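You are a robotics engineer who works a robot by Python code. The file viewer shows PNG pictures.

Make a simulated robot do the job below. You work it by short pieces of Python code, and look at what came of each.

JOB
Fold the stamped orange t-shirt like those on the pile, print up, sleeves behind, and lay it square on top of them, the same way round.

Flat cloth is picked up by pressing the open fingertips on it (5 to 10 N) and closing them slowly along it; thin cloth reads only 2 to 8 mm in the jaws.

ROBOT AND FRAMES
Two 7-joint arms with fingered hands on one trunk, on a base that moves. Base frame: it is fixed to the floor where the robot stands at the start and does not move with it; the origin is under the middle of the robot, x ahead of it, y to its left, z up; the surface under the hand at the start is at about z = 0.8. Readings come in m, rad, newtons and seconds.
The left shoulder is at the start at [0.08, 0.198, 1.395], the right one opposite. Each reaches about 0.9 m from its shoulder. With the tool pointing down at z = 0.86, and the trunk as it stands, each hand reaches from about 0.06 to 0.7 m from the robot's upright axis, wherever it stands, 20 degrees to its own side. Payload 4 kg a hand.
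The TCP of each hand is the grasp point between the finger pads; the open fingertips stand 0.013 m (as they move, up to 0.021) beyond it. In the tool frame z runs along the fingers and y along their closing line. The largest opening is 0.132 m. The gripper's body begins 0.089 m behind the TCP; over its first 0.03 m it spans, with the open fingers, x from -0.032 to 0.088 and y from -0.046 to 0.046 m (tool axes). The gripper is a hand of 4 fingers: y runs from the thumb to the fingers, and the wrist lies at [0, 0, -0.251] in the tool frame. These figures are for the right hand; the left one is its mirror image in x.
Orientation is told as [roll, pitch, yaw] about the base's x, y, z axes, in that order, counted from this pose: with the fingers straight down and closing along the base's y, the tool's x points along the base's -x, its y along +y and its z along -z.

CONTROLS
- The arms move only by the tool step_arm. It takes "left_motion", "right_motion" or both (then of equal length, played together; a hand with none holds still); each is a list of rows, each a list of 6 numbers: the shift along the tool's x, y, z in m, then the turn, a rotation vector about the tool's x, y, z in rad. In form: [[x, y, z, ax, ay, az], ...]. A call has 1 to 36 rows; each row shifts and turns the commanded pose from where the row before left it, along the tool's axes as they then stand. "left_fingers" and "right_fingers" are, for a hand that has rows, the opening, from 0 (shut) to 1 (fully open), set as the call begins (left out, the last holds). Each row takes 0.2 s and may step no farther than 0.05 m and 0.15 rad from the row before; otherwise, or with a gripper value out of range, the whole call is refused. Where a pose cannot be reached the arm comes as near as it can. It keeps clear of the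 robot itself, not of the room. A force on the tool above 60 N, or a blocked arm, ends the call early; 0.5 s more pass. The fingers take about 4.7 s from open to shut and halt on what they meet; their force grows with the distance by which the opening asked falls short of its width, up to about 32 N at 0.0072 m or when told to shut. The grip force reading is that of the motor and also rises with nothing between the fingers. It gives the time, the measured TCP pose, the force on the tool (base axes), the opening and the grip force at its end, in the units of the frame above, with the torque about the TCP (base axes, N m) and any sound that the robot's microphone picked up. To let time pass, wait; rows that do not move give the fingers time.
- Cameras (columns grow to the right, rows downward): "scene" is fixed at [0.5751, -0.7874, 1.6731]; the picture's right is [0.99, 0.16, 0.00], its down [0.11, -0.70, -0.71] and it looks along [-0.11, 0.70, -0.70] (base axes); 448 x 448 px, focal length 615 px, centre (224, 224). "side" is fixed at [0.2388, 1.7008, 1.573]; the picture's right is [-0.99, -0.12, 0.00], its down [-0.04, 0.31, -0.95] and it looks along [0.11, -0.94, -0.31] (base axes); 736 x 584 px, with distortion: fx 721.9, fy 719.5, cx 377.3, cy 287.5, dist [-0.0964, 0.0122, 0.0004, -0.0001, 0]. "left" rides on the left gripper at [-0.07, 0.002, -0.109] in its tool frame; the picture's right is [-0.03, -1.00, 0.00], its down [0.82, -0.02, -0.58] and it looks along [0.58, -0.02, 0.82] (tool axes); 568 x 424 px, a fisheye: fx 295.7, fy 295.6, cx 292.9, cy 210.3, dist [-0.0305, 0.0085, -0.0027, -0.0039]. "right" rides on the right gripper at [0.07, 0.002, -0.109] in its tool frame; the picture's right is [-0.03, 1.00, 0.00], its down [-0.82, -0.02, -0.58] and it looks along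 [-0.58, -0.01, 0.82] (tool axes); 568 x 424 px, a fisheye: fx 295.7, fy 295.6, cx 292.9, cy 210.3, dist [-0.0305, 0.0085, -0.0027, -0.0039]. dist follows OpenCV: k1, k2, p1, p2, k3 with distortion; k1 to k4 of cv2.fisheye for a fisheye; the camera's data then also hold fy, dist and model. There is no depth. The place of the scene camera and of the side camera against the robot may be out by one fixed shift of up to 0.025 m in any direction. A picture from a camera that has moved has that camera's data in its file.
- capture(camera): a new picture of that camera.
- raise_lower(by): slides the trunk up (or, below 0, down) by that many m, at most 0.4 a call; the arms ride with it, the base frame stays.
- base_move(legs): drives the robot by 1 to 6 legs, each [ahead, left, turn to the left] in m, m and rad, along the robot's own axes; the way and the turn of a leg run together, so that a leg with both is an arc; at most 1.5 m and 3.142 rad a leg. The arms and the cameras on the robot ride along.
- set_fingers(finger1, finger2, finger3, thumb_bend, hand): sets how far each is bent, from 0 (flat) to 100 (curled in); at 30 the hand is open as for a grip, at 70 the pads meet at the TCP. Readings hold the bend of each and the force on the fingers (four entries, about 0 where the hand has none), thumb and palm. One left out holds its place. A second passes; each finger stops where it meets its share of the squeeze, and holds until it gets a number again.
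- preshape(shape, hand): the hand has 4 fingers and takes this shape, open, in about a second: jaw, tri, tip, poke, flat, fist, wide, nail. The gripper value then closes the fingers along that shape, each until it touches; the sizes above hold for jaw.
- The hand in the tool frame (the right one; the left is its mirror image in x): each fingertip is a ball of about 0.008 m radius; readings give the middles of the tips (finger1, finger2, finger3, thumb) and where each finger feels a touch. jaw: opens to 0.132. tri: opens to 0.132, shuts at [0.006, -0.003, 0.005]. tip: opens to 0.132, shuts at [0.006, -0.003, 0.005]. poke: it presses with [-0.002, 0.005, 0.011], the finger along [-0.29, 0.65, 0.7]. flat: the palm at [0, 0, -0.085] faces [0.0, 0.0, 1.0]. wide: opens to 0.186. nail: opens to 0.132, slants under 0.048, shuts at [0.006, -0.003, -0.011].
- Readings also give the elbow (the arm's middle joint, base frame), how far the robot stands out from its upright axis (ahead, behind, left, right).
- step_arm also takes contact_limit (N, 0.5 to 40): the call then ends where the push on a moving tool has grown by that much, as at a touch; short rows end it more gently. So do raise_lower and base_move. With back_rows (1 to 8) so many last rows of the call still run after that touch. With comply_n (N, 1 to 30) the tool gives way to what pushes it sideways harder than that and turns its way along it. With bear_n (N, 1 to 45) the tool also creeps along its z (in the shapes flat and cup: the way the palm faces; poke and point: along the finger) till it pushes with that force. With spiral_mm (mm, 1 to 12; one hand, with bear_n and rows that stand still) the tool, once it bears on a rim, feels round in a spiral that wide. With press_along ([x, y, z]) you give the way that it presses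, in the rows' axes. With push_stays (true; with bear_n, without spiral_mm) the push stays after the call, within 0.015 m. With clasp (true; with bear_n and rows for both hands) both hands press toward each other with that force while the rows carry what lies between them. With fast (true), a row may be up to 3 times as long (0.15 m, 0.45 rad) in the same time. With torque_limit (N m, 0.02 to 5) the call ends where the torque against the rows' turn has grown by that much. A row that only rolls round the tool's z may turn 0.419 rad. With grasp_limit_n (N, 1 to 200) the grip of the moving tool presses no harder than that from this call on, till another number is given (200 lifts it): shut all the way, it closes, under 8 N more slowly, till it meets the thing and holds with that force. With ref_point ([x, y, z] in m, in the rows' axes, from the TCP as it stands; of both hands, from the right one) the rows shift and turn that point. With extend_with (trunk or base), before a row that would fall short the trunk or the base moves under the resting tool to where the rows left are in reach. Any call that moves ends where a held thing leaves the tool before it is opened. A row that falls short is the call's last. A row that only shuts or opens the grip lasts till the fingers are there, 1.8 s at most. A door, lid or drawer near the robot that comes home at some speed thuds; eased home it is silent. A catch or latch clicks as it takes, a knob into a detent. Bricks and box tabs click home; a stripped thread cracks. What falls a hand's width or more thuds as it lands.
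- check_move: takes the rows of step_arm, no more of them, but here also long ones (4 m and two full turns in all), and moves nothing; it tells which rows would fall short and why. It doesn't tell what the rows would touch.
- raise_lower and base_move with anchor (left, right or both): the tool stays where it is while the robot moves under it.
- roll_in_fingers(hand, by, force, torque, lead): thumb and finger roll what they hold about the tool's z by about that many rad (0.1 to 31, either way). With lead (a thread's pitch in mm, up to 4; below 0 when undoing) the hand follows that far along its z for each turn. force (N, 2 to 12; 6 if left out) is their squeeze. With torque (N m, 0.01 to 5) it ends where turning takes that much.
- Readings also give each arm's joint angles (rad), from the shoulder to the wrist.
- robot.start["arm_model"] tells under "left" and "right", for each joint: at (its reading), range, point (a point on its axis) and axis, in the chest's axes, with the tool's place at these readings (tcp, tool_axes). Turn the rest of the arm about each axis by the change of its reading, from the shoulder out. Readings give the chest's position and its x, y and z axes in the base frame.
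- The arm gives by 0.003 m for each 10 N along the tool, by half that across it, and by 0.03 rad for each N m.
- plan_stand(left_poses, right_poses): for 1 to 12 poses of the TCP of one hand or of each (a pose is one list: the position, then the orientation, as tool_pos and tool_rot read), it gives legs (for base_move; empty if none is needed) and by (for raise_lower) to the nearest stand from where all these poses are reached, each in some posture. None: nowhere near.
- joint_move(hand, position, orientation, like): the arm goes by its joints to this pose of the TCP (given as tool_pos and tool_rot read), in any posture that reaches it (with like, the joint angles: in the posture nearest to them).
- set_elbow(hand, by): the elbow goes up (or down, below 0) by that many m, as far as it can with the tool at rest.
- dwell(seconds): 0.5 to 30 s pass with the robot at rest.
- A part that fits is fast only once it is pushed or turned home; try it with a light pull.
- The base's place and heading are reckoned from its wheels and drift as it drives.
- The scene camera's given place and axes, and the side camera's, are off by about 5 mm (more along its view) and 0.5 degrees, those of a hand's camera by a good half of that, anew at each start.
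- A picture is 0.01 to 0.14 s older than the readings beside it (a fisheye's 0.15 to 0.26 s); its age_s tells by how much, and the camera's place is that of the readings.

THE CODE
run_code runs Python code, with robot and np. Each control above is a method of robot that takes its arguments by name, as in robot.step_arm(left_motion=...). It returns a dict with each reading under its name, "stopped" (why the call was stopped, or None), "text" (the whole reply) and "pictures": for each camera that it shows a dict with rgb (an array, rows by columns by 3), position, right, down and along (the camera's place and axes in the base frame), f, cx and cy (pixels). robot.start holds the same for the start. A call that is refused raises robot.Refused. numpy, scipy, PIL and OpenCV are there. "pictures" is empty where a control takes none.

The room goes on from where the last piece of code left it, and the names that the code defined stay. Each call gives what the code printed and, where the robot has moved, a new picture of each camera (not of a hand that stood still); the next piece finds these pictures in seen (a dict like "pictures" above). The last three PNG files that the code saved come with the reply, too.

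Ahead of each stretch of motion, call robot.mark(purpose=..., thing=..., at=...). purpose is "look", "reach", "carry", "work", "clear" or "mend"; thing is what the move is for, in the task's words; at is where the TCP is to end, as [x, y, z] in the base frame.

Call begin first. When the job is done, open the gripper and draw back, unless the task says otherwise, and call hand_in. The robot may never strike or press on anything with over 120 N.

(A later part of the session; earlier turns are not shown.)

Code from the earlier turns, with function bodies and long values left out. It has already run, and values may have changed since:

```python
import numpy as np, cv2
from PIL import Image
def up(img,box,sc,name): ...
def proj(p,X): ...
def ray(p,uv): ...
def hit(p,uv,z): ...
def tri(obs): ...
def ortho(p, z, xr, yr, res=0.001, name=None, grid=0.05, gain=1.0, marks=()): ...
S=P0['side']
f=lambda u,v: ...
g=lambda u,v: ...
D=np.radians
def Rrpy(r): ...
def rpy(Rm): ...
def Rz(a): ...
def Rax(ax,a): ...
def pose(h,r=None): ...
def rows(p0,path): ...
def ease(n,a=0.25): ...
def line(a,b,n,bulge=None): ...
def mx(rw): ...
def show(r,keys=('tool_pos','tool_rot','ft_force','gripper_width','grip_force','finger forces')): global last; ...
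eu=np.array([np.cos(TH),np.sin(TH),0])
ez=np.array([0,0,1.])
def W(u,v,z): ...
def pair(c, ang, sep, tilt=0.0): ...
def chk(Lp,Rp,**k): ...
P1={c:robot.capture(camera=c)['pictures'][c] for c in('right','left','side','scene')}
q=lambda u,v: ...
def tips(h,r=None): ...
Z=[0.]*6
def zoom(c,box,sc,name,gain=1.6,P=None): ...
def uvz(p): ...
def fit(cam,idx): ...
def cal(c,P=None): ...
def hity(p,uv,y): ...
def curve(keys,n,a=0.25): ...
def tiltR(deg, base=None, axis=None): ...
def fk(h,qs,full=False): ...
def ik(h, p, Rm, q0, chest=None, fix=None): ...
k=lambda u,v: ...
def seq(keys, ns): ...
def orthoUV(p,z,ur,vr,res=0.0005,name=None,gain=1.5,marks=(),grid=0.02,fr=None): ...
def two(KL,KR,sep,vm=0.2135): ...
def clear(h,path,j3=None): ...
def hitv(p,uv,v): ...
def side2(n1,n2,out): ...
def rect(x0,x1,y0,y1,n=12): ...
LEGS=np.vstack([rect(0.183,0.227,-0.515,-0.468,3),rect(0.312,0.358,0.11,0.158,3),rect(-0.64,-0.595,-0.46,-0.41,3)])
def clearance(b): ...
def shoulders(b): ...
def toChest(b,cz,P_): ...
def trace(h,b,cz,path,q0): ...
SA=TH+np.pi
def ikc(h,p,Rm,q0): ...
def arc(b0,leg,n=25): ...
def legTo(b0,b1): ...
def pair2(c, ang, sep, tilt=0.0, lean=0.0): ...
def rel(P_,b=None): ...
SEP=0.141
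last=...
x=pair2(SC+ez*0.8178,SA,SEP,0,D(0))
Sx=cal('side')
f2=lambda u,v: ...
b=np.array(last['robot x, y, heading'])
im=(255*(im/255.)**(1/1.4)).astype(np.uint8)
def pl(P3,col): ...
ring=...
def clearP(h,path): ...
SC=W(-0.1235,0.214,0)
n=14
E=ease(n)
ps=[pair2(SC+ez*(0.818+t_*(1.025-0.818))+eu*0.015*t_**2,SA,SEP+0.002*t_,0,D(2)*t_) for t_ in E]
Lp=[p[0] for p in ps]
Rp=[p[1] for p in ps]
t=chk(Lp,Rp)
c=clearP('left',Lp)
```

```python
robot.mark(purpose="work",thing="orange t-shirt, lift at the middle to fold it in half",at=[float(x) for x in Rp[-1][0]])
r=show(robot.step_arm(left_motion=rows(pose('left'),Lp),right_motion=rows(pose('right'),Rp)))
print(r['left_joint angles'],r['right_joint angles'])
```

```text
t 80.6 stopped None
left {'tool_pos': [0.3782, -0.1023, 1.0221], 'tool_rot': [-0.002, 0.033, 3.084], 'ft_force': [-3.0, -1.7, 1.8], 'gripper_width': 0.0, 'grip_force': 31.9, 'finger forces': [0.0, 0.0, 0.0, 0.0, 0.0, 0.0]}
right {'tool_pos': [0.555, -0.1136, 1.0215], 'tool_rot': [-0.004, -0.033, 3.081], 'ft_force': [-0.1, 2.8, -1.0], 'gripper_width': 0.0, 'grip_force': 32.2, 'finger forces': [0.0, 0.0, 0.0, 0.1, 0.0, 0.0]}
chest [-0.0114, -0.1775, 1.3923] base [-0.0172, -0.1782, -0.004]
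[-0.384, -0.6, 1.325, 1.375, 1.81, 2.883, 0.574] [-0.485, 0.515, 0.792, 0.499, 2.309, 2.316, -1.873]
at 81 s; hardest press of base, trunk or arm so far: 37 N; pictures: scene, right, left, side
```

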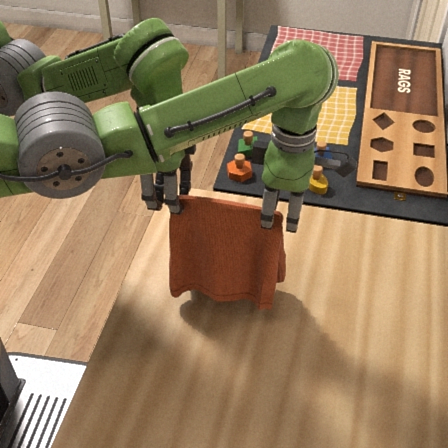

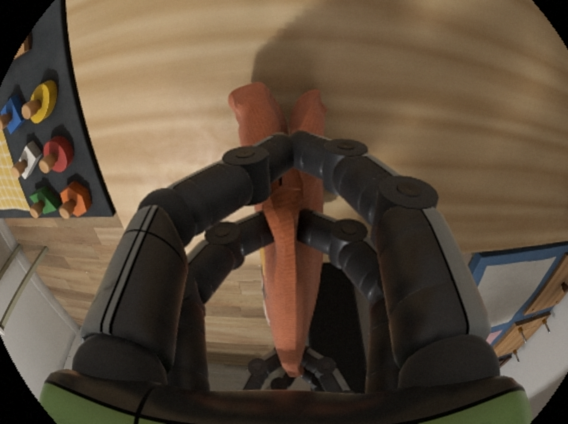

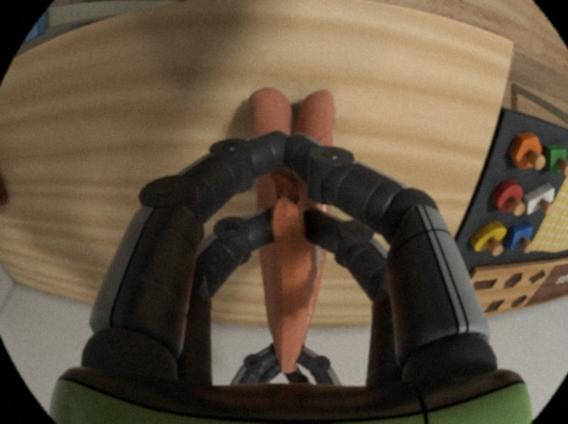

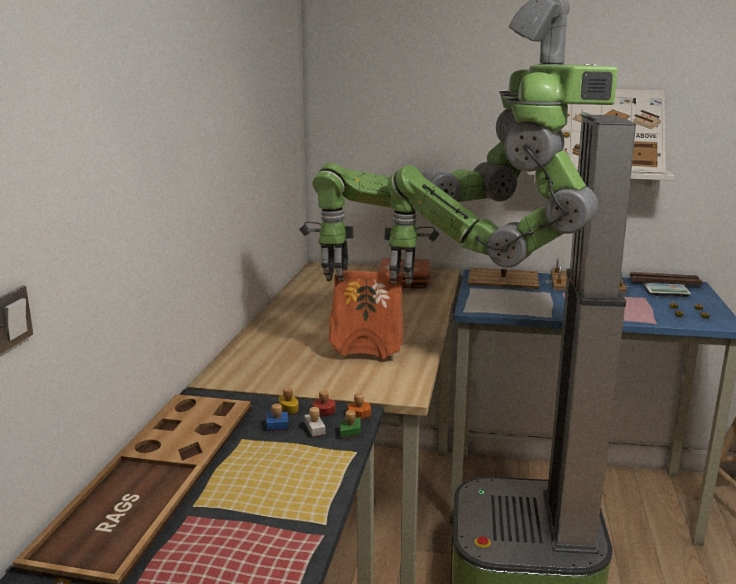

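```python
P13=dict(seen)
zoom('side',(310,250,440,375),8,'a.png',1.3); zoom('scene',(140,170,320,330),6,'b.png',1.3)
Sx=cal('side'); Cx=cal('scene')
print('neck tips',uvz(hity(Sx,(382.5,360),-0.085)),uvz(hity(Sx,(344,357),-0.085)),'top',uvz(hity(Sx,(367,272),-0.108)))
print('hem',uvz(hity(Cx,(172,296),-0.115)),uvz(hity(Cx,(266,307),-0.125)))
X,e=tri([(P13['left'],(266,89)),(Cx,(172,295))]); print('hem near corner',uvz(X),e)
X,e=tri([(P13['right'],(313,91)),(Cx,(268,306))]); print('hem far corner',uvz(X),e)
X,e=tri([(P13['left'],(322,91)),(Sx,(399,350))]); print('shoulder near',uvz(X),e)
X,e=tri([(P13['right'],(240,88)),(Sx,(331,347))]); print('shoulder far',uvz(X),e)
```

```text
neck tips [-0.15   0.234  0.795] [-0.044  0.24   0.799] top [-0.104  0.214  1.038]
hem [-0.205  0.2    0.796] [-0.03   0.201  0.813]
hem near corner [-0.198  0.185  0.82 ] [0.0012432327481690353, 0.0012432327481689933]
hem far corner [-0.024  0.193  0.826] [0.0017912456829068213, 0.0017912456829067103]
shoulder near [-0.198  0.243  0.832] [0.0013130872077292417, 0.0013130872077292788]
shoulder far [-0.014  0.265  0.836] [0.00038692430495767285, 0.00038692430495793496]
at 81 s; hardest press of base, trunk or arm so far: 37 N; pictures: a.png, b.png
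```

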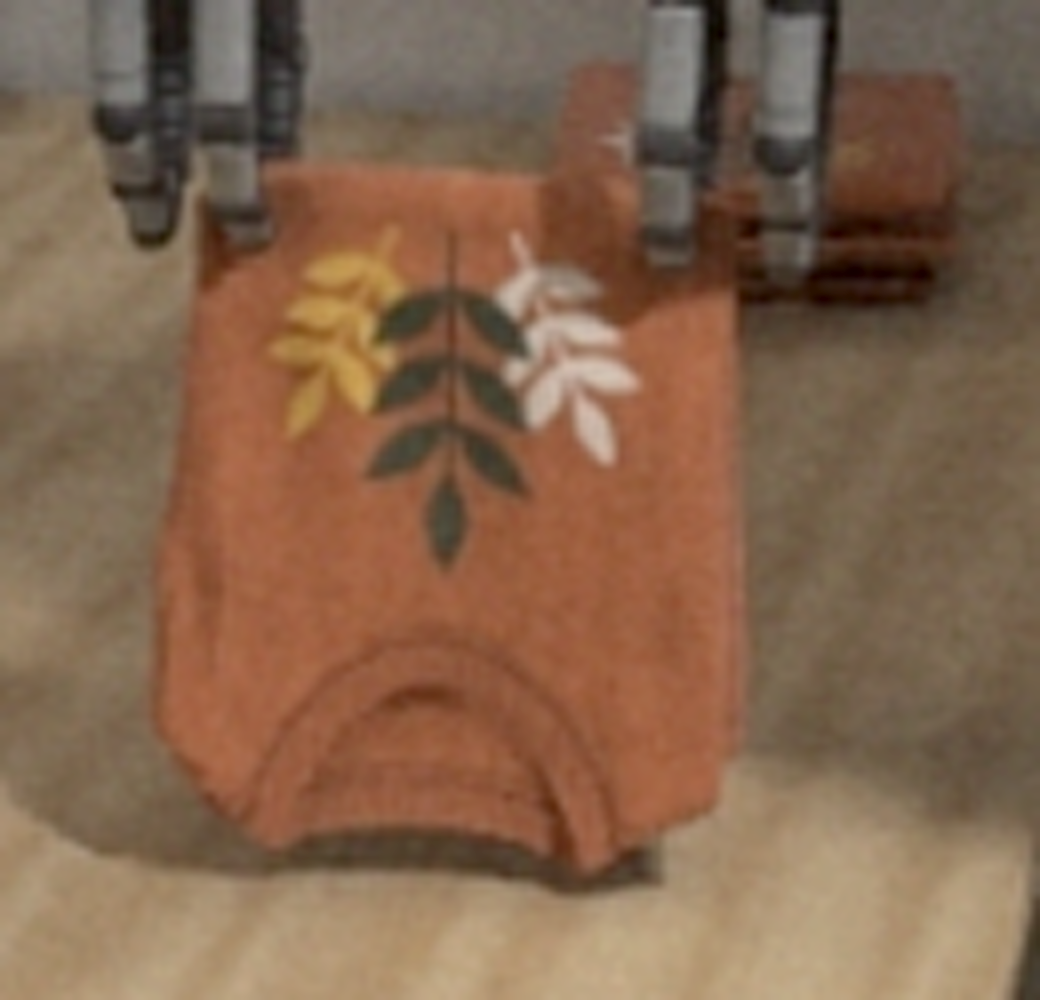

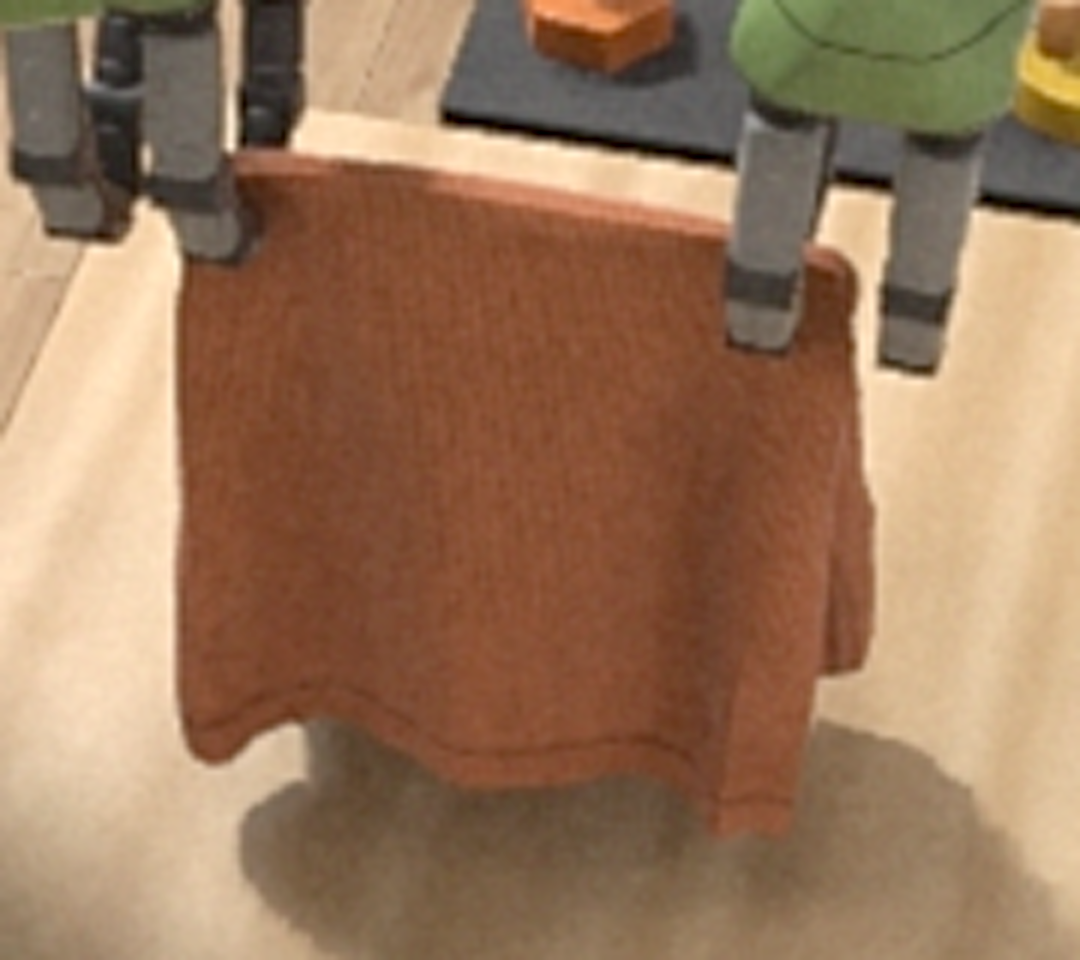

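```python
def pinch(h): p,Q=pose(h); return p+(0.018*Q[:,0] if h=='left' else -0.018*Q[:,0])
c0=(pinch('left')+pinch('right'))/2; d0=pinch('left')-pinch('right'); print(c0,np.linalg.norm(d0),np.degrees(np.arctan2(d0[1],d0[0])))
b=np.array(last['robot x, y, heading'])
c1=np.array([b[0]+0.545,b[1]+0.06,1.115]); n=26; SEP2=0.143
ps=[]
for t_ in ease(n):
    c=c0+(c1-c0)*t_; c[2]=c0[2]+0.003+(c1[2]-c0[2]-0.003)*t_; c[0]+=0.012*np.sin(np.pi*t_)
    ps.append(pair2(c,SA+(D(71.5)-SA)*t_,SEP2,D(-22)*t_,D(2)))
Lp=[p[0] for p in ps]; Rp=[p[1] for p in ps]
lr,rr=rows(pose('left'),Lp),rows(pose('right'),Rp); print(mx(lr),mx(rr))
t=chk(Lp,Rp); print(t); cl=clearP('left',Lp); cr=clearP('right',Rp); print(np.round(cl[::5],3)); print(np.round(cr[::5],3))
if t.startswith('every') and cl[:,2].max()<0.003 and cr[:,2].max()<0.003 and cr[:,0].min()>-0.01 and cl[:,0].min()>-0.025:
    robot.mark(purpose="carry",thing="folded orange t-shirt, turn it the same way round as the pile",at=[float(x) for x in Rp[-1][0]])
    r=show(robot.step_arm(left_motion=lr,right_motion=rr))
    print(r['left_joint angles'],r['right_joint angles'])
```

```text
[ 0.467 -0.108  1.022] 0.14118216791092197 176.2738365072828
(np.float64(0.011282500077432414), np.float64(0.0898845325525129)) (np.float64(0.008936175640047327), np.float64(0.08988453255251289))
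every row is in reach
[[-0.012  0.234  0.    -0.378 -0.62   1.36   1.351  1.828  2.862  0.563]
 [-0.015  0.23   0.    -0.329 -0.633  1.486  1.223  1.852  2.78   0.288]
 [-0.01   0.221  0.    -0.252 -0.581  1.559  1.113  1.943  2.612 -0.108]
 [ 0.002  0.211  0.    -0.166 -0.485  1.554  1.061  2.118  2.43  -0.477]
 [ 0.021  0.202  0.    -0.076 -0.352  1.52   0.986  2.348  2.292 -0.844]
 [ 0.036  0.199  0.    -0.034 -0.257  1.493  0.919  2.477  2.249 -1.042]]
[[ 0.154 -0.158  0.    -0.48   0.531  0.785  0.493  2.31   2.322 -1.86 ]
 [ 0.147 -0.168  0.    -0.41   0.457  0.835  0.593  2.322  2.376 -1.675]
 [ 0.122 -0.182  0.    -0.338  0.274  0.937  0.821  2.298  2.45  -1.345]
 [ 0.091 -0.193  0.    -0.339  0.074  1.022  1.084  2.185  2.511 -0.974]
 [ 0.067 -0.203  0.    -0.435 -0.078  1.096  1.267  1.934  2.593 -0.613]
 [ 0.061 -0.208  0.    -0.52  -0.125  1.151  1.279  1.74   2.664 -0.444]]
t 88.7 stopped None
left {'tool_pos': [0.556, -0.0342, 1.115], 'tool_rot': [-0.379, 0.028, 1.237], 'ft_force': [-1.6, -1.4, 0.6], 'gripper_width': 0.0, 'grip_force': 32.0, 'finger forces': [0.0, 0.0, 0.1, 0.0, 0.0, 0.1]}
right {'tool_pos': [0.4995, -0.2024, 1.1146], 'tool_rot': [-0.382, -0.03, 1.264], 'ft_force': [0.2, 1.9, -1.3], 'gripper_width': 0.0, 'grip_force': 32.0, 'finger forces': [0.0, 0.1, 0.0, 0.0, 0.0, 0.1]}
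chest [-0.0114, -0.1777, 1.3885] base [-0.0172, -0.1782, -0.004]
[-0.042, -0.229, 1.456, 0.962, 2.431, 2.306, -1.072] [-0.522, -0.143, 1.204, 1.239, 1.742, 2.658, -0.438]
at 89 s; hardest press of base, trunk or arm so far: 37 N; pictures: scene, right, left, side
```

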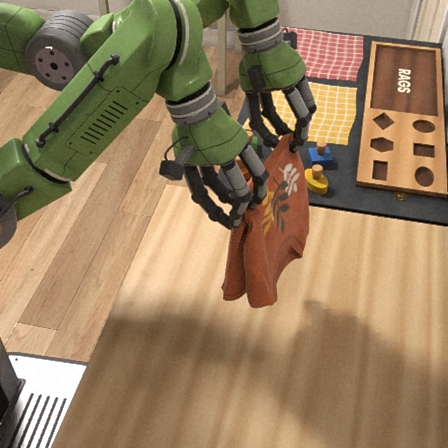

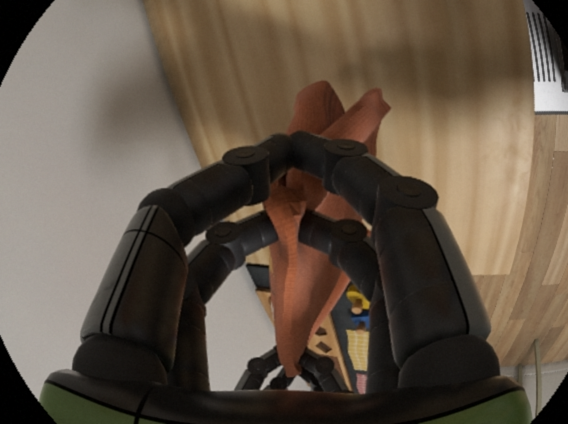

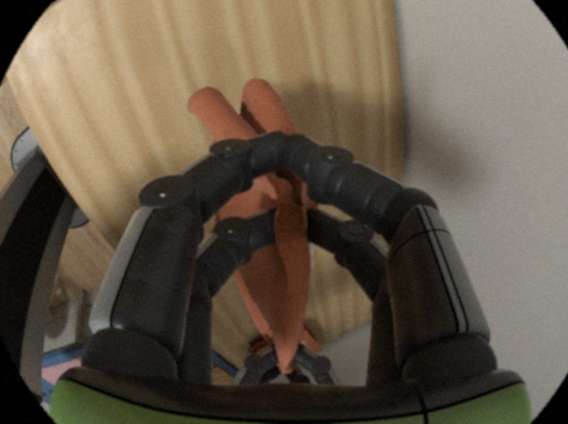

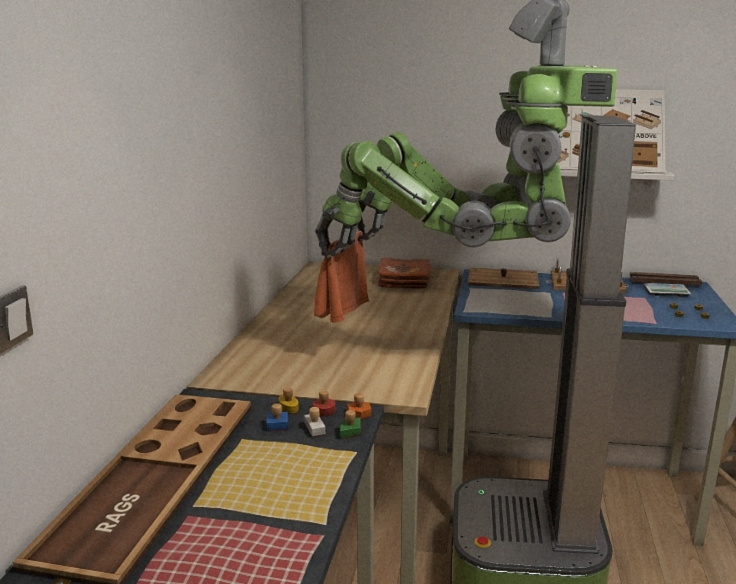

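```python
COL=rect(-0.20,-0.062,-0.152,0.152)
def clearance(b):
    c,s_=np.cos(b[2]),np.sin(b[2]); Rb=np.array([[c,-s_],[s_,c]])
    Lr=(LEGS-b[:2])@Rb; rr_=0.10
    qx=np.abs(Lr[:,0])-(0.243-rr_); qy=np.abs(Lr[:,1])-(0.243-rr_)
    dleg=(np.hypot(np.maximum(qx,0),np.maximum(qy,0))+np.minimum(np.maximum(qx,qy),0)-rr_).min()
    Cw=COL@Rb.T+b[:2]
    dw=np.maximum(0.281+0.06*Cw[:,1]-Cw[:,0],Cw[:,1]-0.185).min()
    db=(Cw[:,1]-(-0.44+(0.24-Cw[:,0])*0.07)).min()
    return dleg,dw,db
b0=np.array(last['robot x, y, heading']); bP=np.array([0.10,-0.205,D(-70)])
lg=legTo(b0,bP); A_=arc(b0,lg); cl=np.array([clearance(x) for x in A_]); print(lg,cl.min(0),cl[-1])
cen=(pinch('left')+pinch('right'))/2; rc=Rz(b0[2]).T@(cen-np.r_[b0[:2],0])
print([np.round(Rz(x[2])@rc+np.r_[x[:2],0],3).tolist() for x in A_[::6]])
if cl.min()>0.03:
    end=Rz(bP[2])@Rz(b0[2]).T@(pose('right')[0]-np.r_[b0[:2],0])+np.r_[bP[:2],0]
    robot.mark(purpose="carry",thing="folded orange t-shirt, to the pile",at=[float(x) for x in end])
    r=show(robot.base_move(legs=[[float(x) for x in lg]]))
    print(clearance(np.array(r['robot x, y, heading'])))
```

```text
[ 0.118  0.048 -1.218] [0.033 0.054 0.09 ] [0.033 0.054 0.22 ]
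[[0.535, -0.143, 1.115], [0.551, -0.296, 1.115], [0.523, -0.448, 1.115], [0.452, -0.585, 1.115], [0.345, -0.695, 1.115]]
t 92.8 stopped None
left {'tool_pos': [0.4368, -0.6891, 1.1152], 'tool_rot': [-0.379, 0.026, 0.024], 'ft_force': [-2.2, 1.1, 2.6], 'gripper_width': 0.0, 'grip_force': 32.2, 'finger forces': [0.0, 0.0, 0.0, 0.0, 0.0, 0.0]}
right {'tool_pos': [0.2598, -0.6949, 1.1149], 'tool_rot': [-0.382, -0.031, 0.049], 'ft_force': [2.0, 1.2, -1.0], 'gripper_width': 0.0, 'grip_force': 31.6, 'finger forces': [0.1, 0.0, 0.0, 0.0, 0.0, 0.0]}
chest [0.1047, -0.2078, 1.3886] base [0.0995, -0.2044, -1.215]
(np.float64(0.03317670627882785), np.float64(0.05501658827402223), np.float64(0.21944929686119938))
at 93 s; hardest press of base, trunk or arm so far: 37 N; pictures: scene, right, left, side
```

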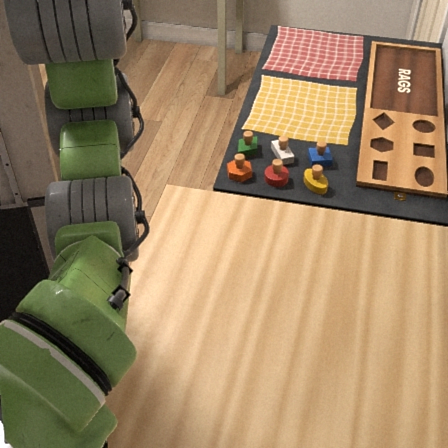

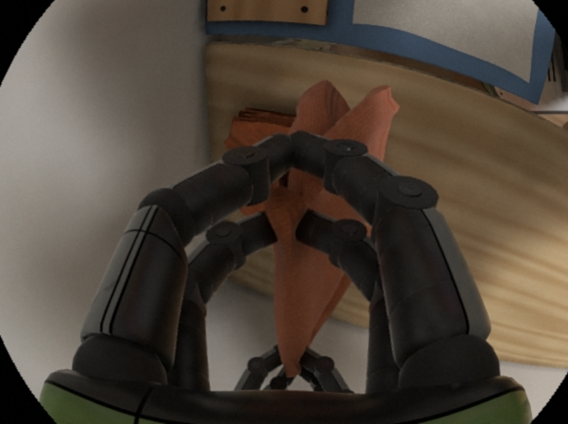

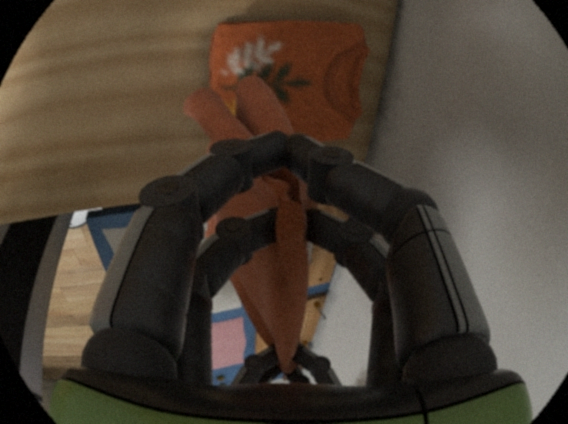

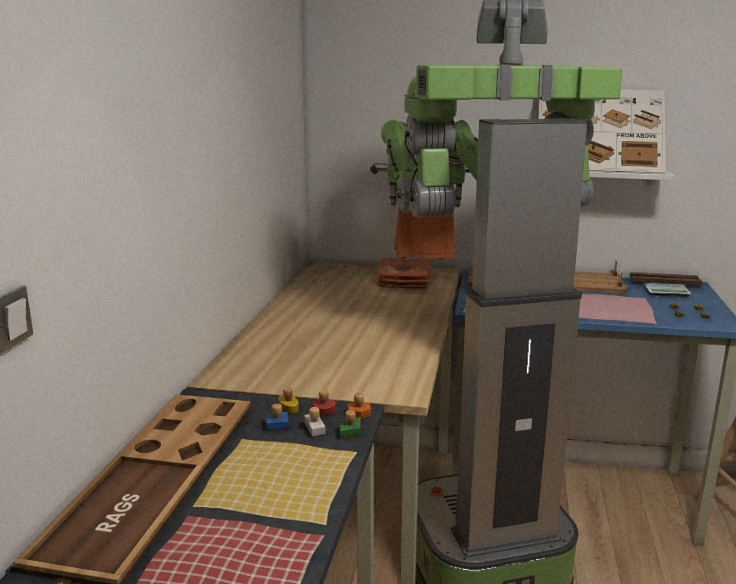

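```python
P14=dict(seen)
FW=(np.zeros(3),np.array([1.,0,0]),np.array([0,1.,0]))
ims=[orthoUV(p,0.863,(0.26,0.56),(-0.98,-0.62),res=0.0006,gain=g_,fr=FW) for p,g_ in((P1['right'],1.7),(P14['left'],1.9),(P14['right'],1.9))]
Image.fromarray(np.hstack(ims)).save('a.png')
zoom('left',(170,0,400,180),5,'b.png',1.9); zoom('side',(360,190,480,300),8,'c.png',1.6)
```

```text
at 93 s; hardest press of base, trunk or arm so far: 37 N; pictures: a.png, b.png, c.png
```

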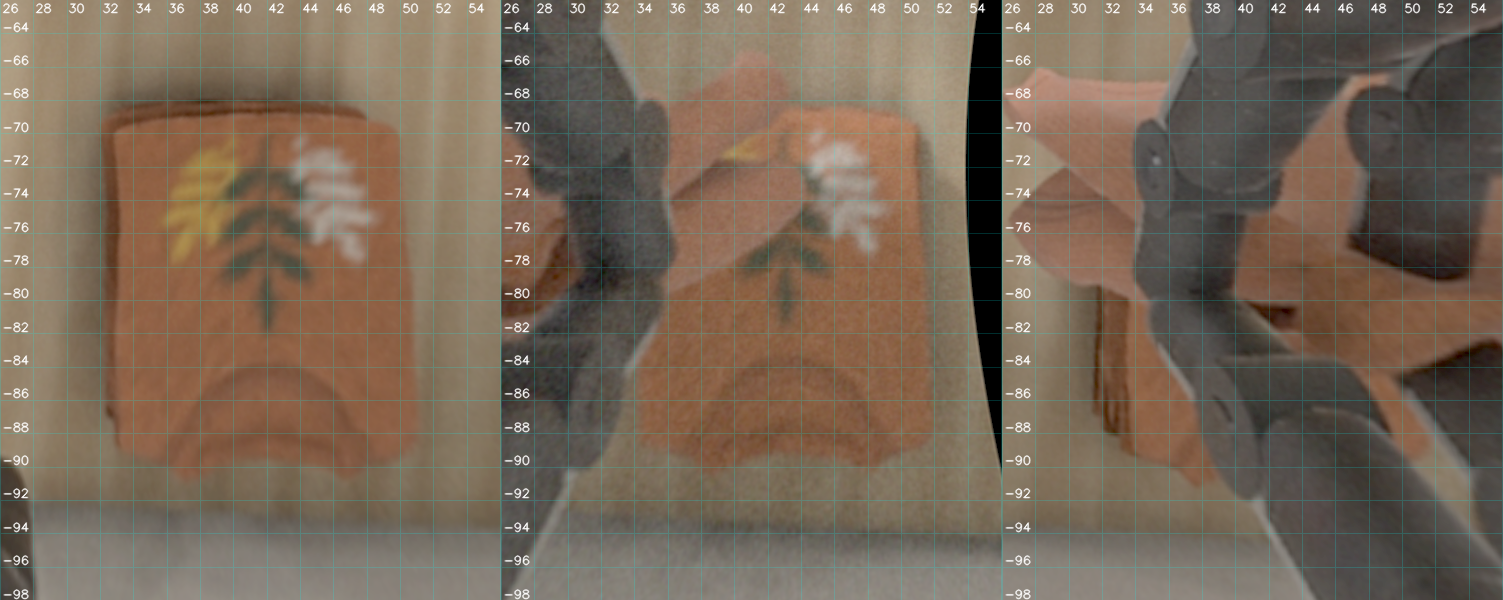

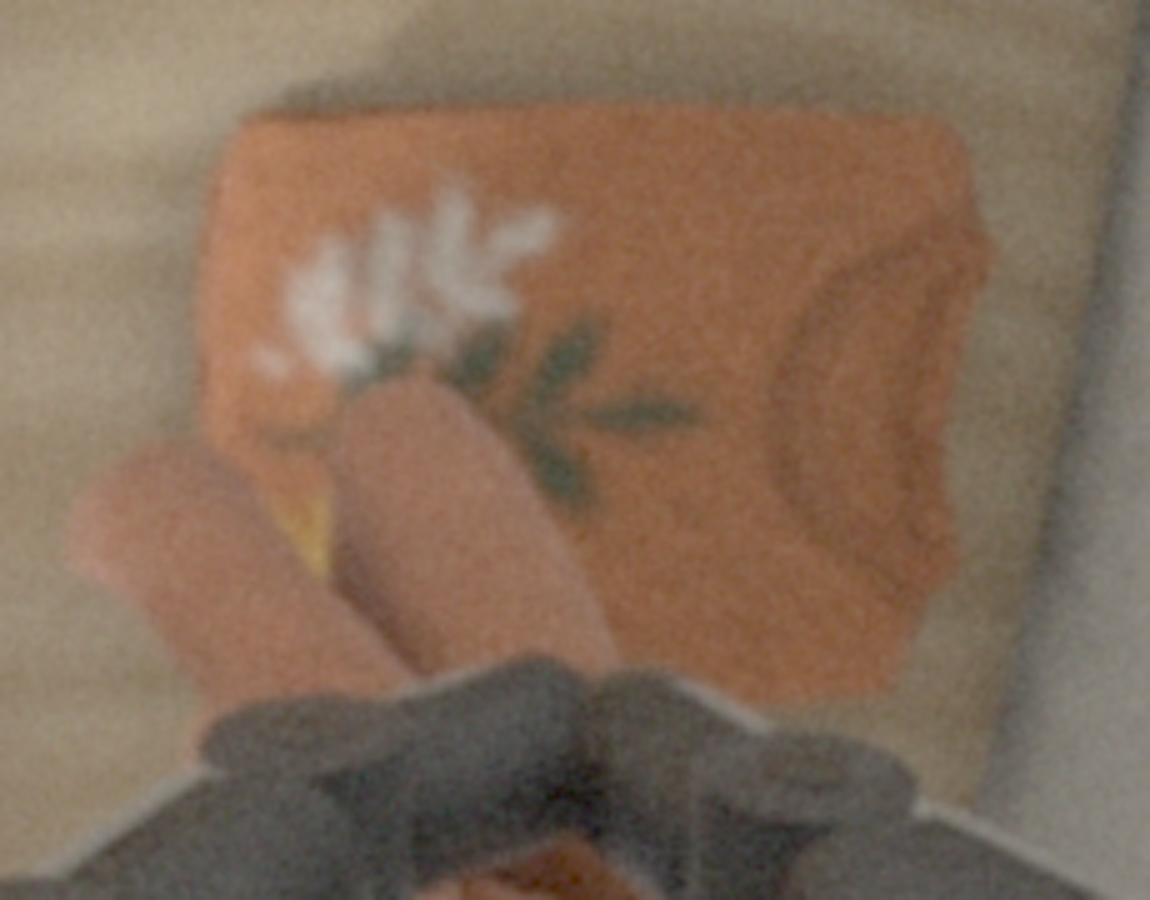

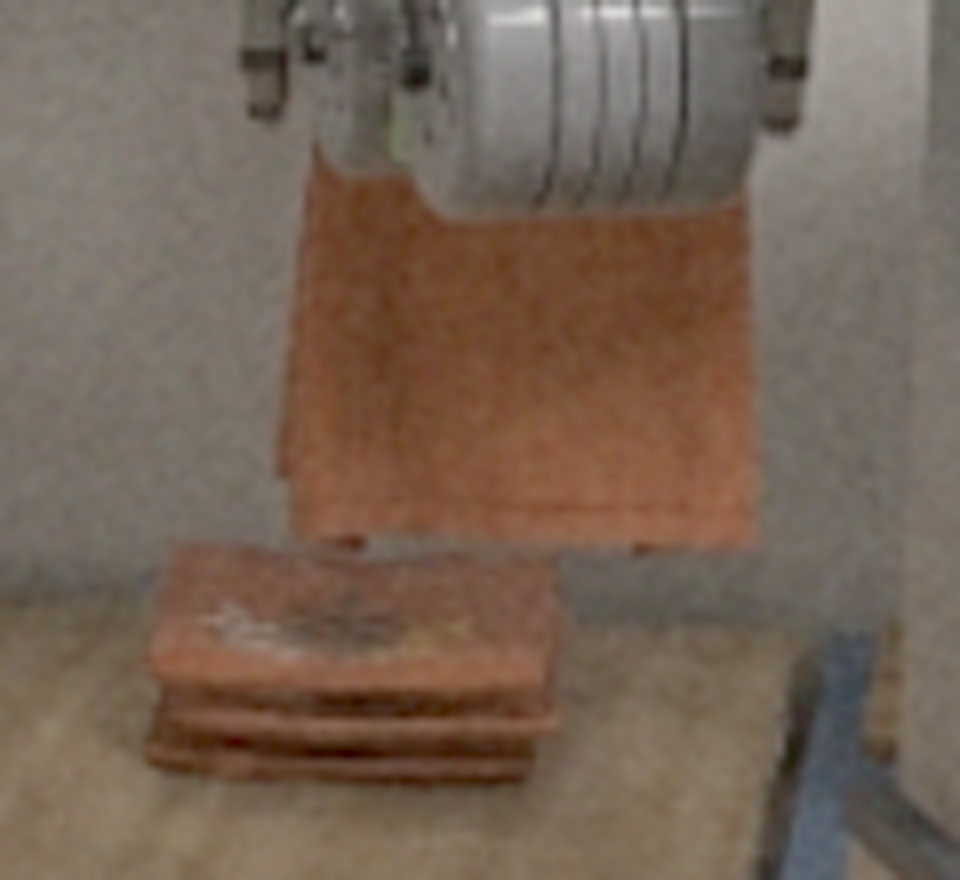

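```python
Sx=cal('side'); Ll=P14['left']; Rr=P14['right']
zs=lambda u,v:(360+u/8,190+v/8); zl=lambda u,v:(170+u/5,v/5)
tl_=tips('left'); tr_=tips('right')
print('told outer tips',tl_[0],tl_[3],tr_[0],tr_[3])
print('seen',hity(Sx,zs(265,100),-0.69),hity(Sx,zs(782,112),-0.695))
print('pile near edge',hity(Sx,zs(148,660),-0.697),hity(Sx,zs(552,672),-0.697),'mid',hity(Sx,zs(350,665),-0.69))
print('pile mid shirt',hity(Sx,zs(160,712),-0.697),hity(Sx,zs(560,725),-0.697),'bottom',hity(Sx,zs(146,755),-0.697),hity(Sx,zs(532,772),-0.697))
print('pile far',hity(Sx,zs(175,548),-0.89),hity(Sx,zs(555,562),-0.89))
for nm,a,b in(('green tip',zl(700,415),q(460,597)),('white tip',zl(560,212),q(645,585)),('neck+x',zl(995,255),q(465,775)),('neck-x',zl(958,572),q(272,688)),('sh -x',zl(893,688),q(183,608))):
    print(nm,tri([(Ll,a),(P1['right'],b)]))
for nm,a,b in(('hem +x',(Ll,zl(110,500)),(Sx,zs(298,535))),('hem -x',(Rr,(388,90)),(Sx,zs(755,545))),('shoulder +x',(Ll,zl(400,378)),(Sx,zs(280,478)))):
    print(nm,tri([a,b]))
print('neck tips',hity(Sx,zs(355,550),-0.73),hity(Sx,zs(640,556),-0.73))
zoom('right',(200,60,420,230),5,'a.png',2.0)
```

```text
told outer tips [ 0.455 -0.684  1.106] [ 0.455 -0.693  1.111] [ 0.242 -0.693  1.105] [ 0.243 -0.699  1.109]
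seen [ 0.459 -0.69   1.111] [ 0.241 -0.695  1.111]
pile near edge [ 0.509 -0.697  0.859] [ 0.332 -0.697  0.86 ] mid [ 0.42  -0.69   0.862]
pile mid shirt [ 0.504 -0.697  0.835] [ 0.328 -0.697  0.836] bottom [ 0.51  -0.697  0.815] [ 0.34  -0.697  0.814]
pile far [ 0.519 -0.89   0.856] [ 0.34  -0.89   0.855]
green tip (array([ 0.425, -0.825,  0.849]), [0.004378251304612451, 0.004378251304612326])
white tip (array([ 0.482, -0.781,  0.849]), [0.003807683813571063, 0.0038076838135709164])
neck+x (array([ 0.479, -0.916,  0.847]), [0.003075277865964614, 0.0030752778659649204])
neck-x (array([ 0.38 , -0.909,  0.858]), [0.001267221392878269, 0.0012672213928780467])
sh -x (array([ 0.333, -0.905,  0.84 ]), [0.00260423700074591, 0.002604237000745673])
hem +x (array([ 0.438, -0.658,  0.93 ]), [0.0021490659363969985, 0.0021490659363970904])
hem -x (array([ 0.248, -0.673,  0.927]), [0.001745898724490935, 0.0017458987244909413])
shoulder +x (array([ 0.455, -0.714,  0.939]), [0.0017875848067278298, 0.0017875848067278298])
neck tips [ 0.421 -0.73   0.903] [ 0.296 -0.73   0.904]
at 93 s; hardest press of base, trunk or arm so far: 37 N; pictures: a.png
```

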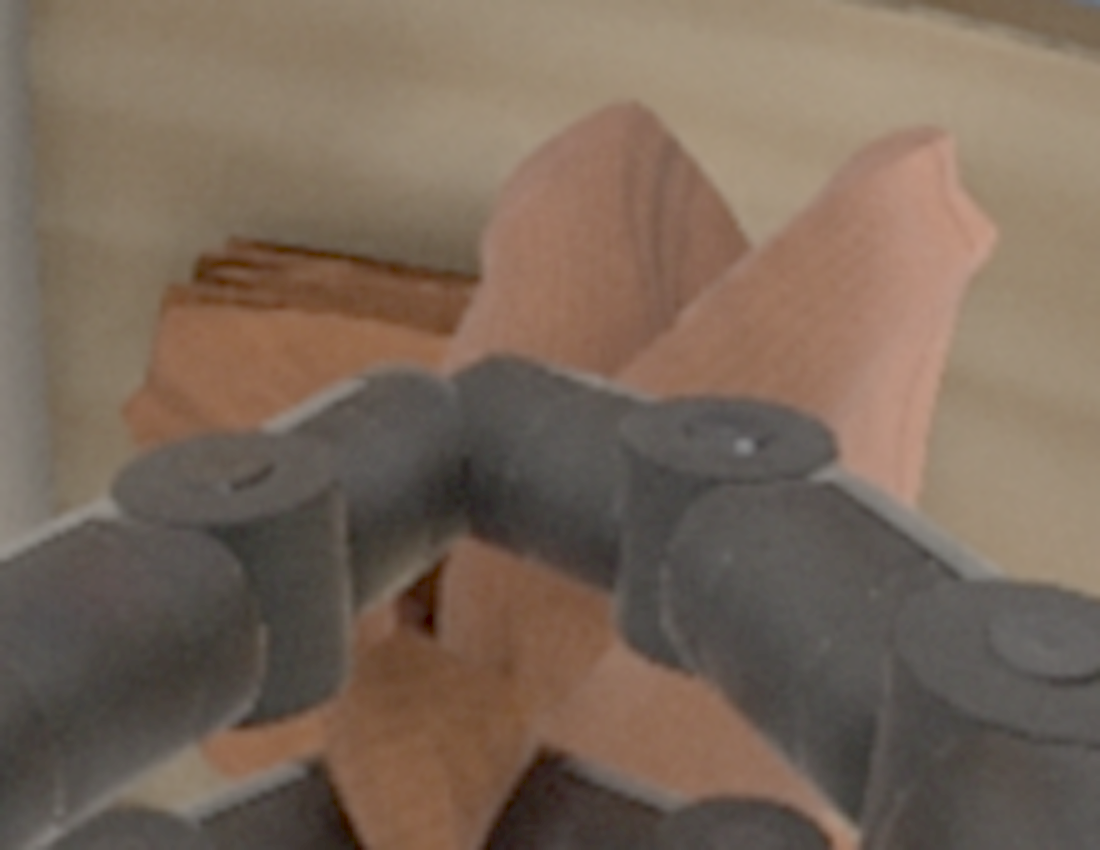

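```python
PA=D(1.5); pv=np.array([np.sin(PA),-np.cos(PA),0]); PC=np.array([0.423,-0.80,0])
c0=(pinch('left')+pinch('right'))/2; d0=pinch('left')-pinch('right'); a0=np.arctan2(d0[1],d0[0]); print(c0,np.linalg.norm(d0),np.degrees(a0))
def at(s_,z,tl,off=0.): return pair2(PC+pv*s_+ez*z+np.array([off,0,0]),PA,SEP2,D(-tl),D(2))
def phaseA(s1,z1,t1,n=14):
    ps=[]; c1=PC+pv*s1+ez*z1
    for t_ in ease(n):
        c=c0+(c1-c0)*t_; c[2]=c0[2]+(z1-c0[2])*t_**3
        ps.append(pair2(c,a0+(PA-a0)*t_,SEP2,D(-22-(t1-22)*t_),D(2)))
    return ps
def phaseB(t1,t2,n=20):
    K=curve([(0.122,1.078,t1),(0.108,1.047,t1),(0.07,1.027,t1),(0.015,0.978,(t1+t2)/2),(-0.04,0.927,t2),(-0.075,0.901,t2),(-0.092,0.893,t2)],n)
    return [at(*k_) for k_ in K]
for t1,t2 in((30,25),(35,25),(35,30),(40,30)):
    ps=phaseA(0.122,1.078,t1)+phaseB(t1,t2)
    Lp=[p[0] for p in ps]; Rp=[p[1] for p in ps]
    print(t1,t2,chk(Lp,Rp))
```

```text
[ 0.348 -0.692  1.116] 0.14111301858221334 1.8221403382415962
30 25 left hand would fall short: row 16 (row 16: joint 5 at its end (1 is at the shoulder); short by 0.009 m and 0.0 rad; another posture of the arm reaches the last pose; with extend_with the robot looks for a place from which the rows are in reach)
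35 25 left hand would fall short: row 13, 14, 16 (row 13: joint 5 at its end (1 is at the shoulder); short by 0.006 m and 0.0 rad; another posture of the arm reaches the last pose; with extend_with the robot looks for a place from which the rows are in reach)
35 30 left hand would fall short: row 13, 14, 16 (row 13: joint 5 at its end (1 is at the shoulder); short by 0.006 m and 0.0 rad; another posture of the arm reaches the last pose; with extend_with the robot looks for a place from which the rows are in reach)
40 30 left hand would fall short: row 12, 13, 15, 18 (row 12: joint 5 at its end (1 is at the shoulder); short by 0.013 m and 0.017 rad; another posture of the arm reaches the last pose; with extend_with the robot looks for a place from which the rows are in reach)
at 96 s; hardest press of base, trunk or arm so far: 37 N; pictures: scene, side
```

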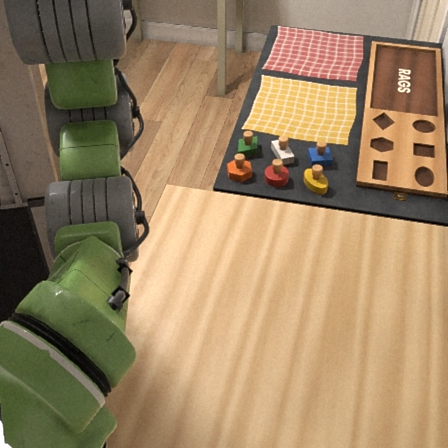

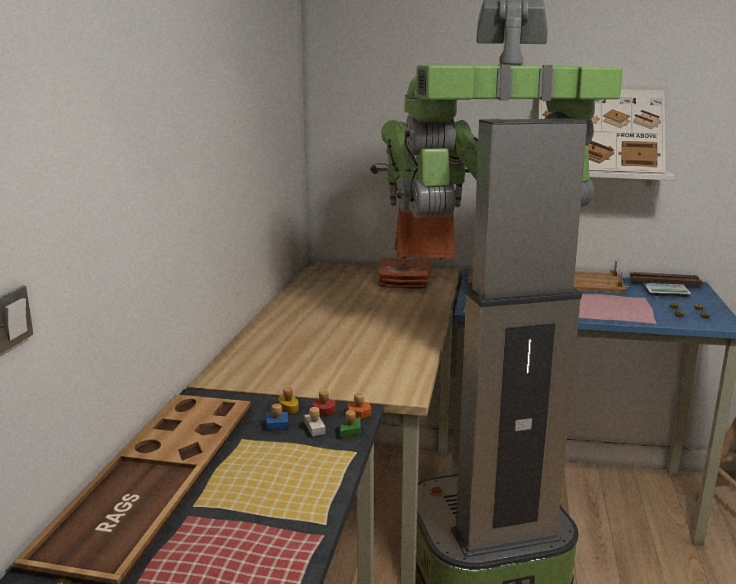

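```python
def phaseA2(s1,z1,t1,n=14):
    ps=[]; c1=PC+pv*s1+ez*z1
    for t_ in ease(n):
        ps.append(pair2(c0+(c1-c0)*t_,a0+(PA-a0)*t_,SEP2,D(-22-(t1-22)*t_),D(2)))
    return ps
for dz in (0.07,0.11):
  for t1,t2 in((30,28),(33,33),(35,38)):
    ps=phaseA2(0.122,1.078+dz,t1)+[[(p+ez*dz,Q) for p,Q in x] for x in phaseB(t1,t2)]
    Lp=[p[0] for p in ps]; Rp=[p[1] for p in ps]
    cl=clearP('left',Lp); cr=clearP('right',Rp)
    print(dz,t1,t2,chk(Lp,Rp),'j5max',cl[:,7].max().round(2),cr[:,7].max().round(2),'err',cl[:,2].max().round(4),cr[:,2].max().round(4),'j4min',cl[:,6].min().round(2),cr[:,6].min().round(2),'j3x',cl[:,0].min().round(3),cr[:,0].min().round(3))
```

```text
0.07 30 28 every row is in reach j5max 2.86 2.24 err 0.0 0.0 j4min 0.38 0.75 j3x 0.046 0.062
0.07 33 33 every row is in reach j5max 2.86 2.22 err 0.0 0.0 j4min 0.45 0.79 j3x 0.046 0.061
0.07 35 38 left hand would fall short: row 27, 28, 29, 30, 32 (row 27: joint 5 at its end (1 is at the shoulder); short by 0.006 m and 0.0 rad; another posture of the arm reaches the last pose; with extend_with the robot looks for a place from which the rows are in reach) j5max 2.86 2.21 err 0.0063 0.0 j4min 0.51 0.82 j3x 0.046 0.061
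0.11 30 28 every row is in reach j5max 2.82 2.19 err 0.0 0.0 j4min 0.37 0.72 j3x 0.046 0.062
0.11 33 33 every row is in reach j5max 2.86 2.17 err 0.0 0.0 j4min 0.41 0.77 j3x 0.046 0.061
0.11 35 38 left hand would fall short: row 33 (row 33: joint 5 at its end (1 is at the shoulder); short by 0.008 m and 0.0 rad; another posture of the arm reaches the last pose; with extend_with the robot looks for a place from which the rows are in reach) j5max 2.86 2.16 err 0.0009 0.0 j4min 0.45 0.8 j3x 0.046 0.061
at 105 s; hardest press of base, trunk or arm so far: 37 N; pictures: scene, side
```

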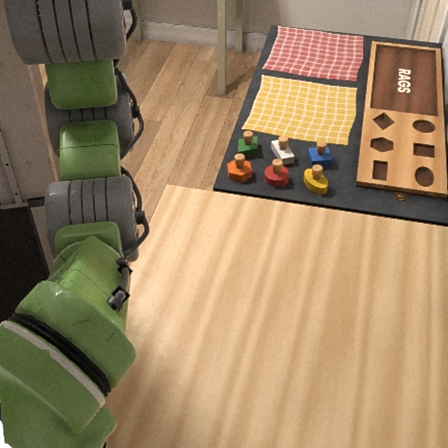

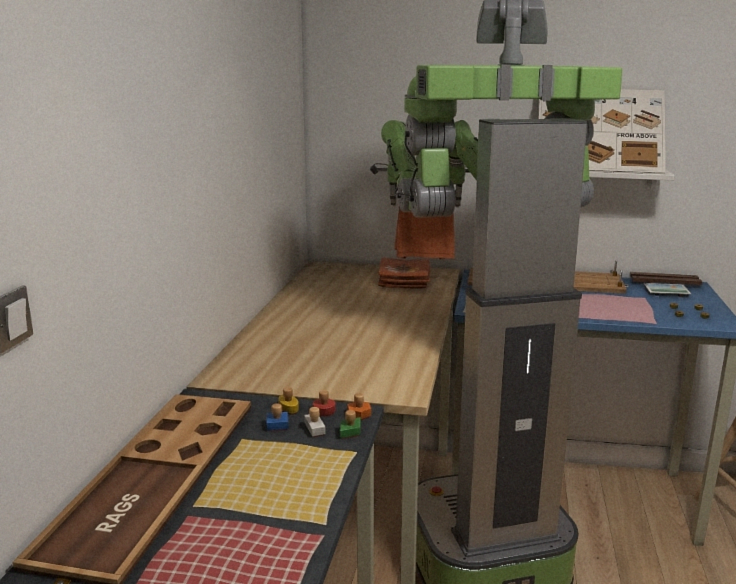

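```python
ps=phaseA2(0.120,1.188,30,n=16); Lp=[p[0] for p in ps]; Rp=[p[1] for p in ps]
t=chk(Lp,Rp); print(t)
if t.startswith('every'):
    robot.mark(purpose="carry",thing="folded orange t-shirt, over the collar end of the pile",at=[float(Rp[-1][0][0]),float(Rp[-1][0][1]),1.078])
    r=show(robot.step_arm(left_motion=rows(pose('left'),Lp),right_motion=rows(pose('right'),Rp)))
    if r['stopped'] is None:
        r=show(robot.raise_lower(by=float(1.08-r['left_tool_pos'][2])))
        print(r['left_joint angles'],r['right_joint angles'],r['left_elbow'],r['right_elbow'])
```

```text
every row is in reach
t 111.6 stopped None
left {'tool_pos': [0.5162, -0.918, 1.1874], 'tool_rot': [-0.52, 0.031, 0.014], 'ft_force': [-1.9, 1.7, 2.1], 'gripper_width': 0.0, 'grip_force': 31.5, 'finger forces': [0.0, 0.0, 0.1, 0.0, 0.0, 0.0]}
right {'tool_pos': [0.3379, -0.9228, 1.1866], 'tool_rot': [-0.522, -0.031, 0.042], 'ft_force': [1.3, 1.3, 0.6], 'gripper_width': 0.0, 'grip_force': 32.3, 'finger forces': [0.0, 0.1, 0.0, 0.0, 0.1, 0.1]}
chest [0.1059, -0.21, 1.3911] base [0.0995, -0.2044, -1.215]
t 113.7 stopped None
left {'tool_pos': [0.5157, -0.9172, 1.0815], 'tool_rot': [-0.522, 0.033, 0.014], 'ft_force': [-1.0, 0.9, 1.4], 'gripper_width': 0.0, 'grip_force': 31.7, 'finger forces': [0.0, 0.0, 0.0, 0.1, 0.1, 0.1]}
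right {'tool_pos': [0.3372, -0.922, 1.081], 'tool_rot': [-0.524, -0.031, 0.042], 'ft_force': [2.0, 0.8, -0.4], 'gripper_width': 0.0, 'grip_force': 32.1, 'finger forces': [0.0, 0.1, 0.1, 0.1, 0.0, 0.1]}
chest [0.1056, -0.2093, 1.2891] base [0.0995, -0.2044, -1.215]
[-0.017, 1.016, 0.522, 0.384, 2.805, 1.717, -0.82] [-0.349, 0.874, 0.464, 0.761, 2.175, 2.025, -0.094] [0.419, -0.505, 1.231] [0.14, -0.577, 1.178]
at 114 s; hardest press of base, trunk or arm so far: 37 N; pictures: scene, right, left, side
```

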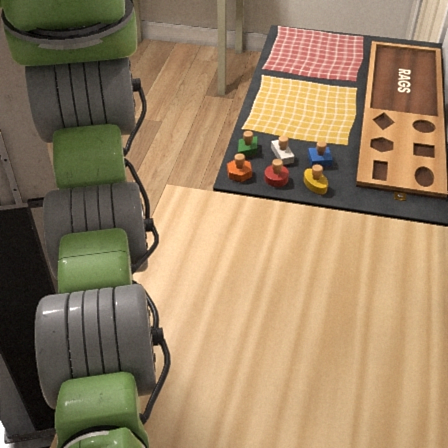

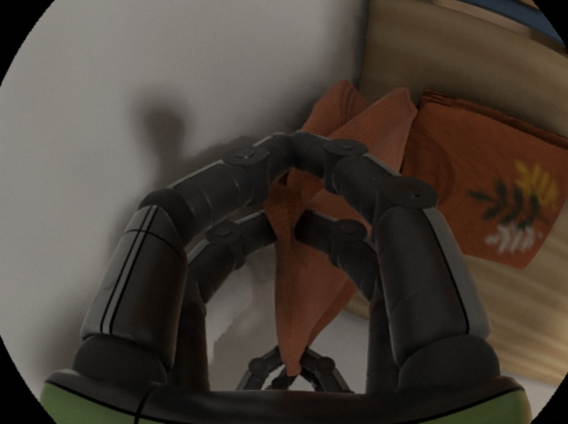

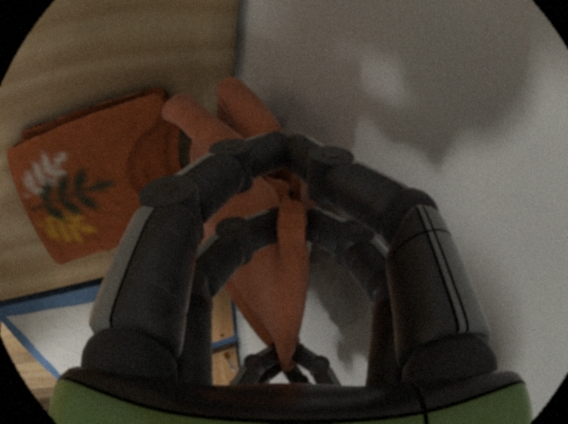

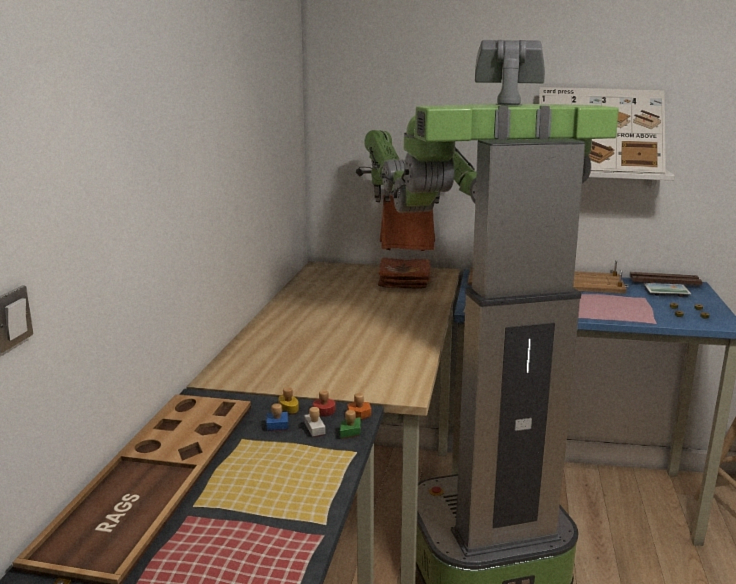

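```python
P15={c:robot.capture(camera=c)['pictures'][c] for c in('right','left','side')}
zoom('left',(0,60,280,280),4,'a.png',2.0,P15); zoom('right',(300,60,568,280),4,'b.png',2.0,P15); zoom('side',(350,170,460,300),8,'c.png',1.6,P15)
```

```text
at 117 s; hardest press of base, trunk or arm so far: 37 N; pictures: a.png, b.png, c.png
```

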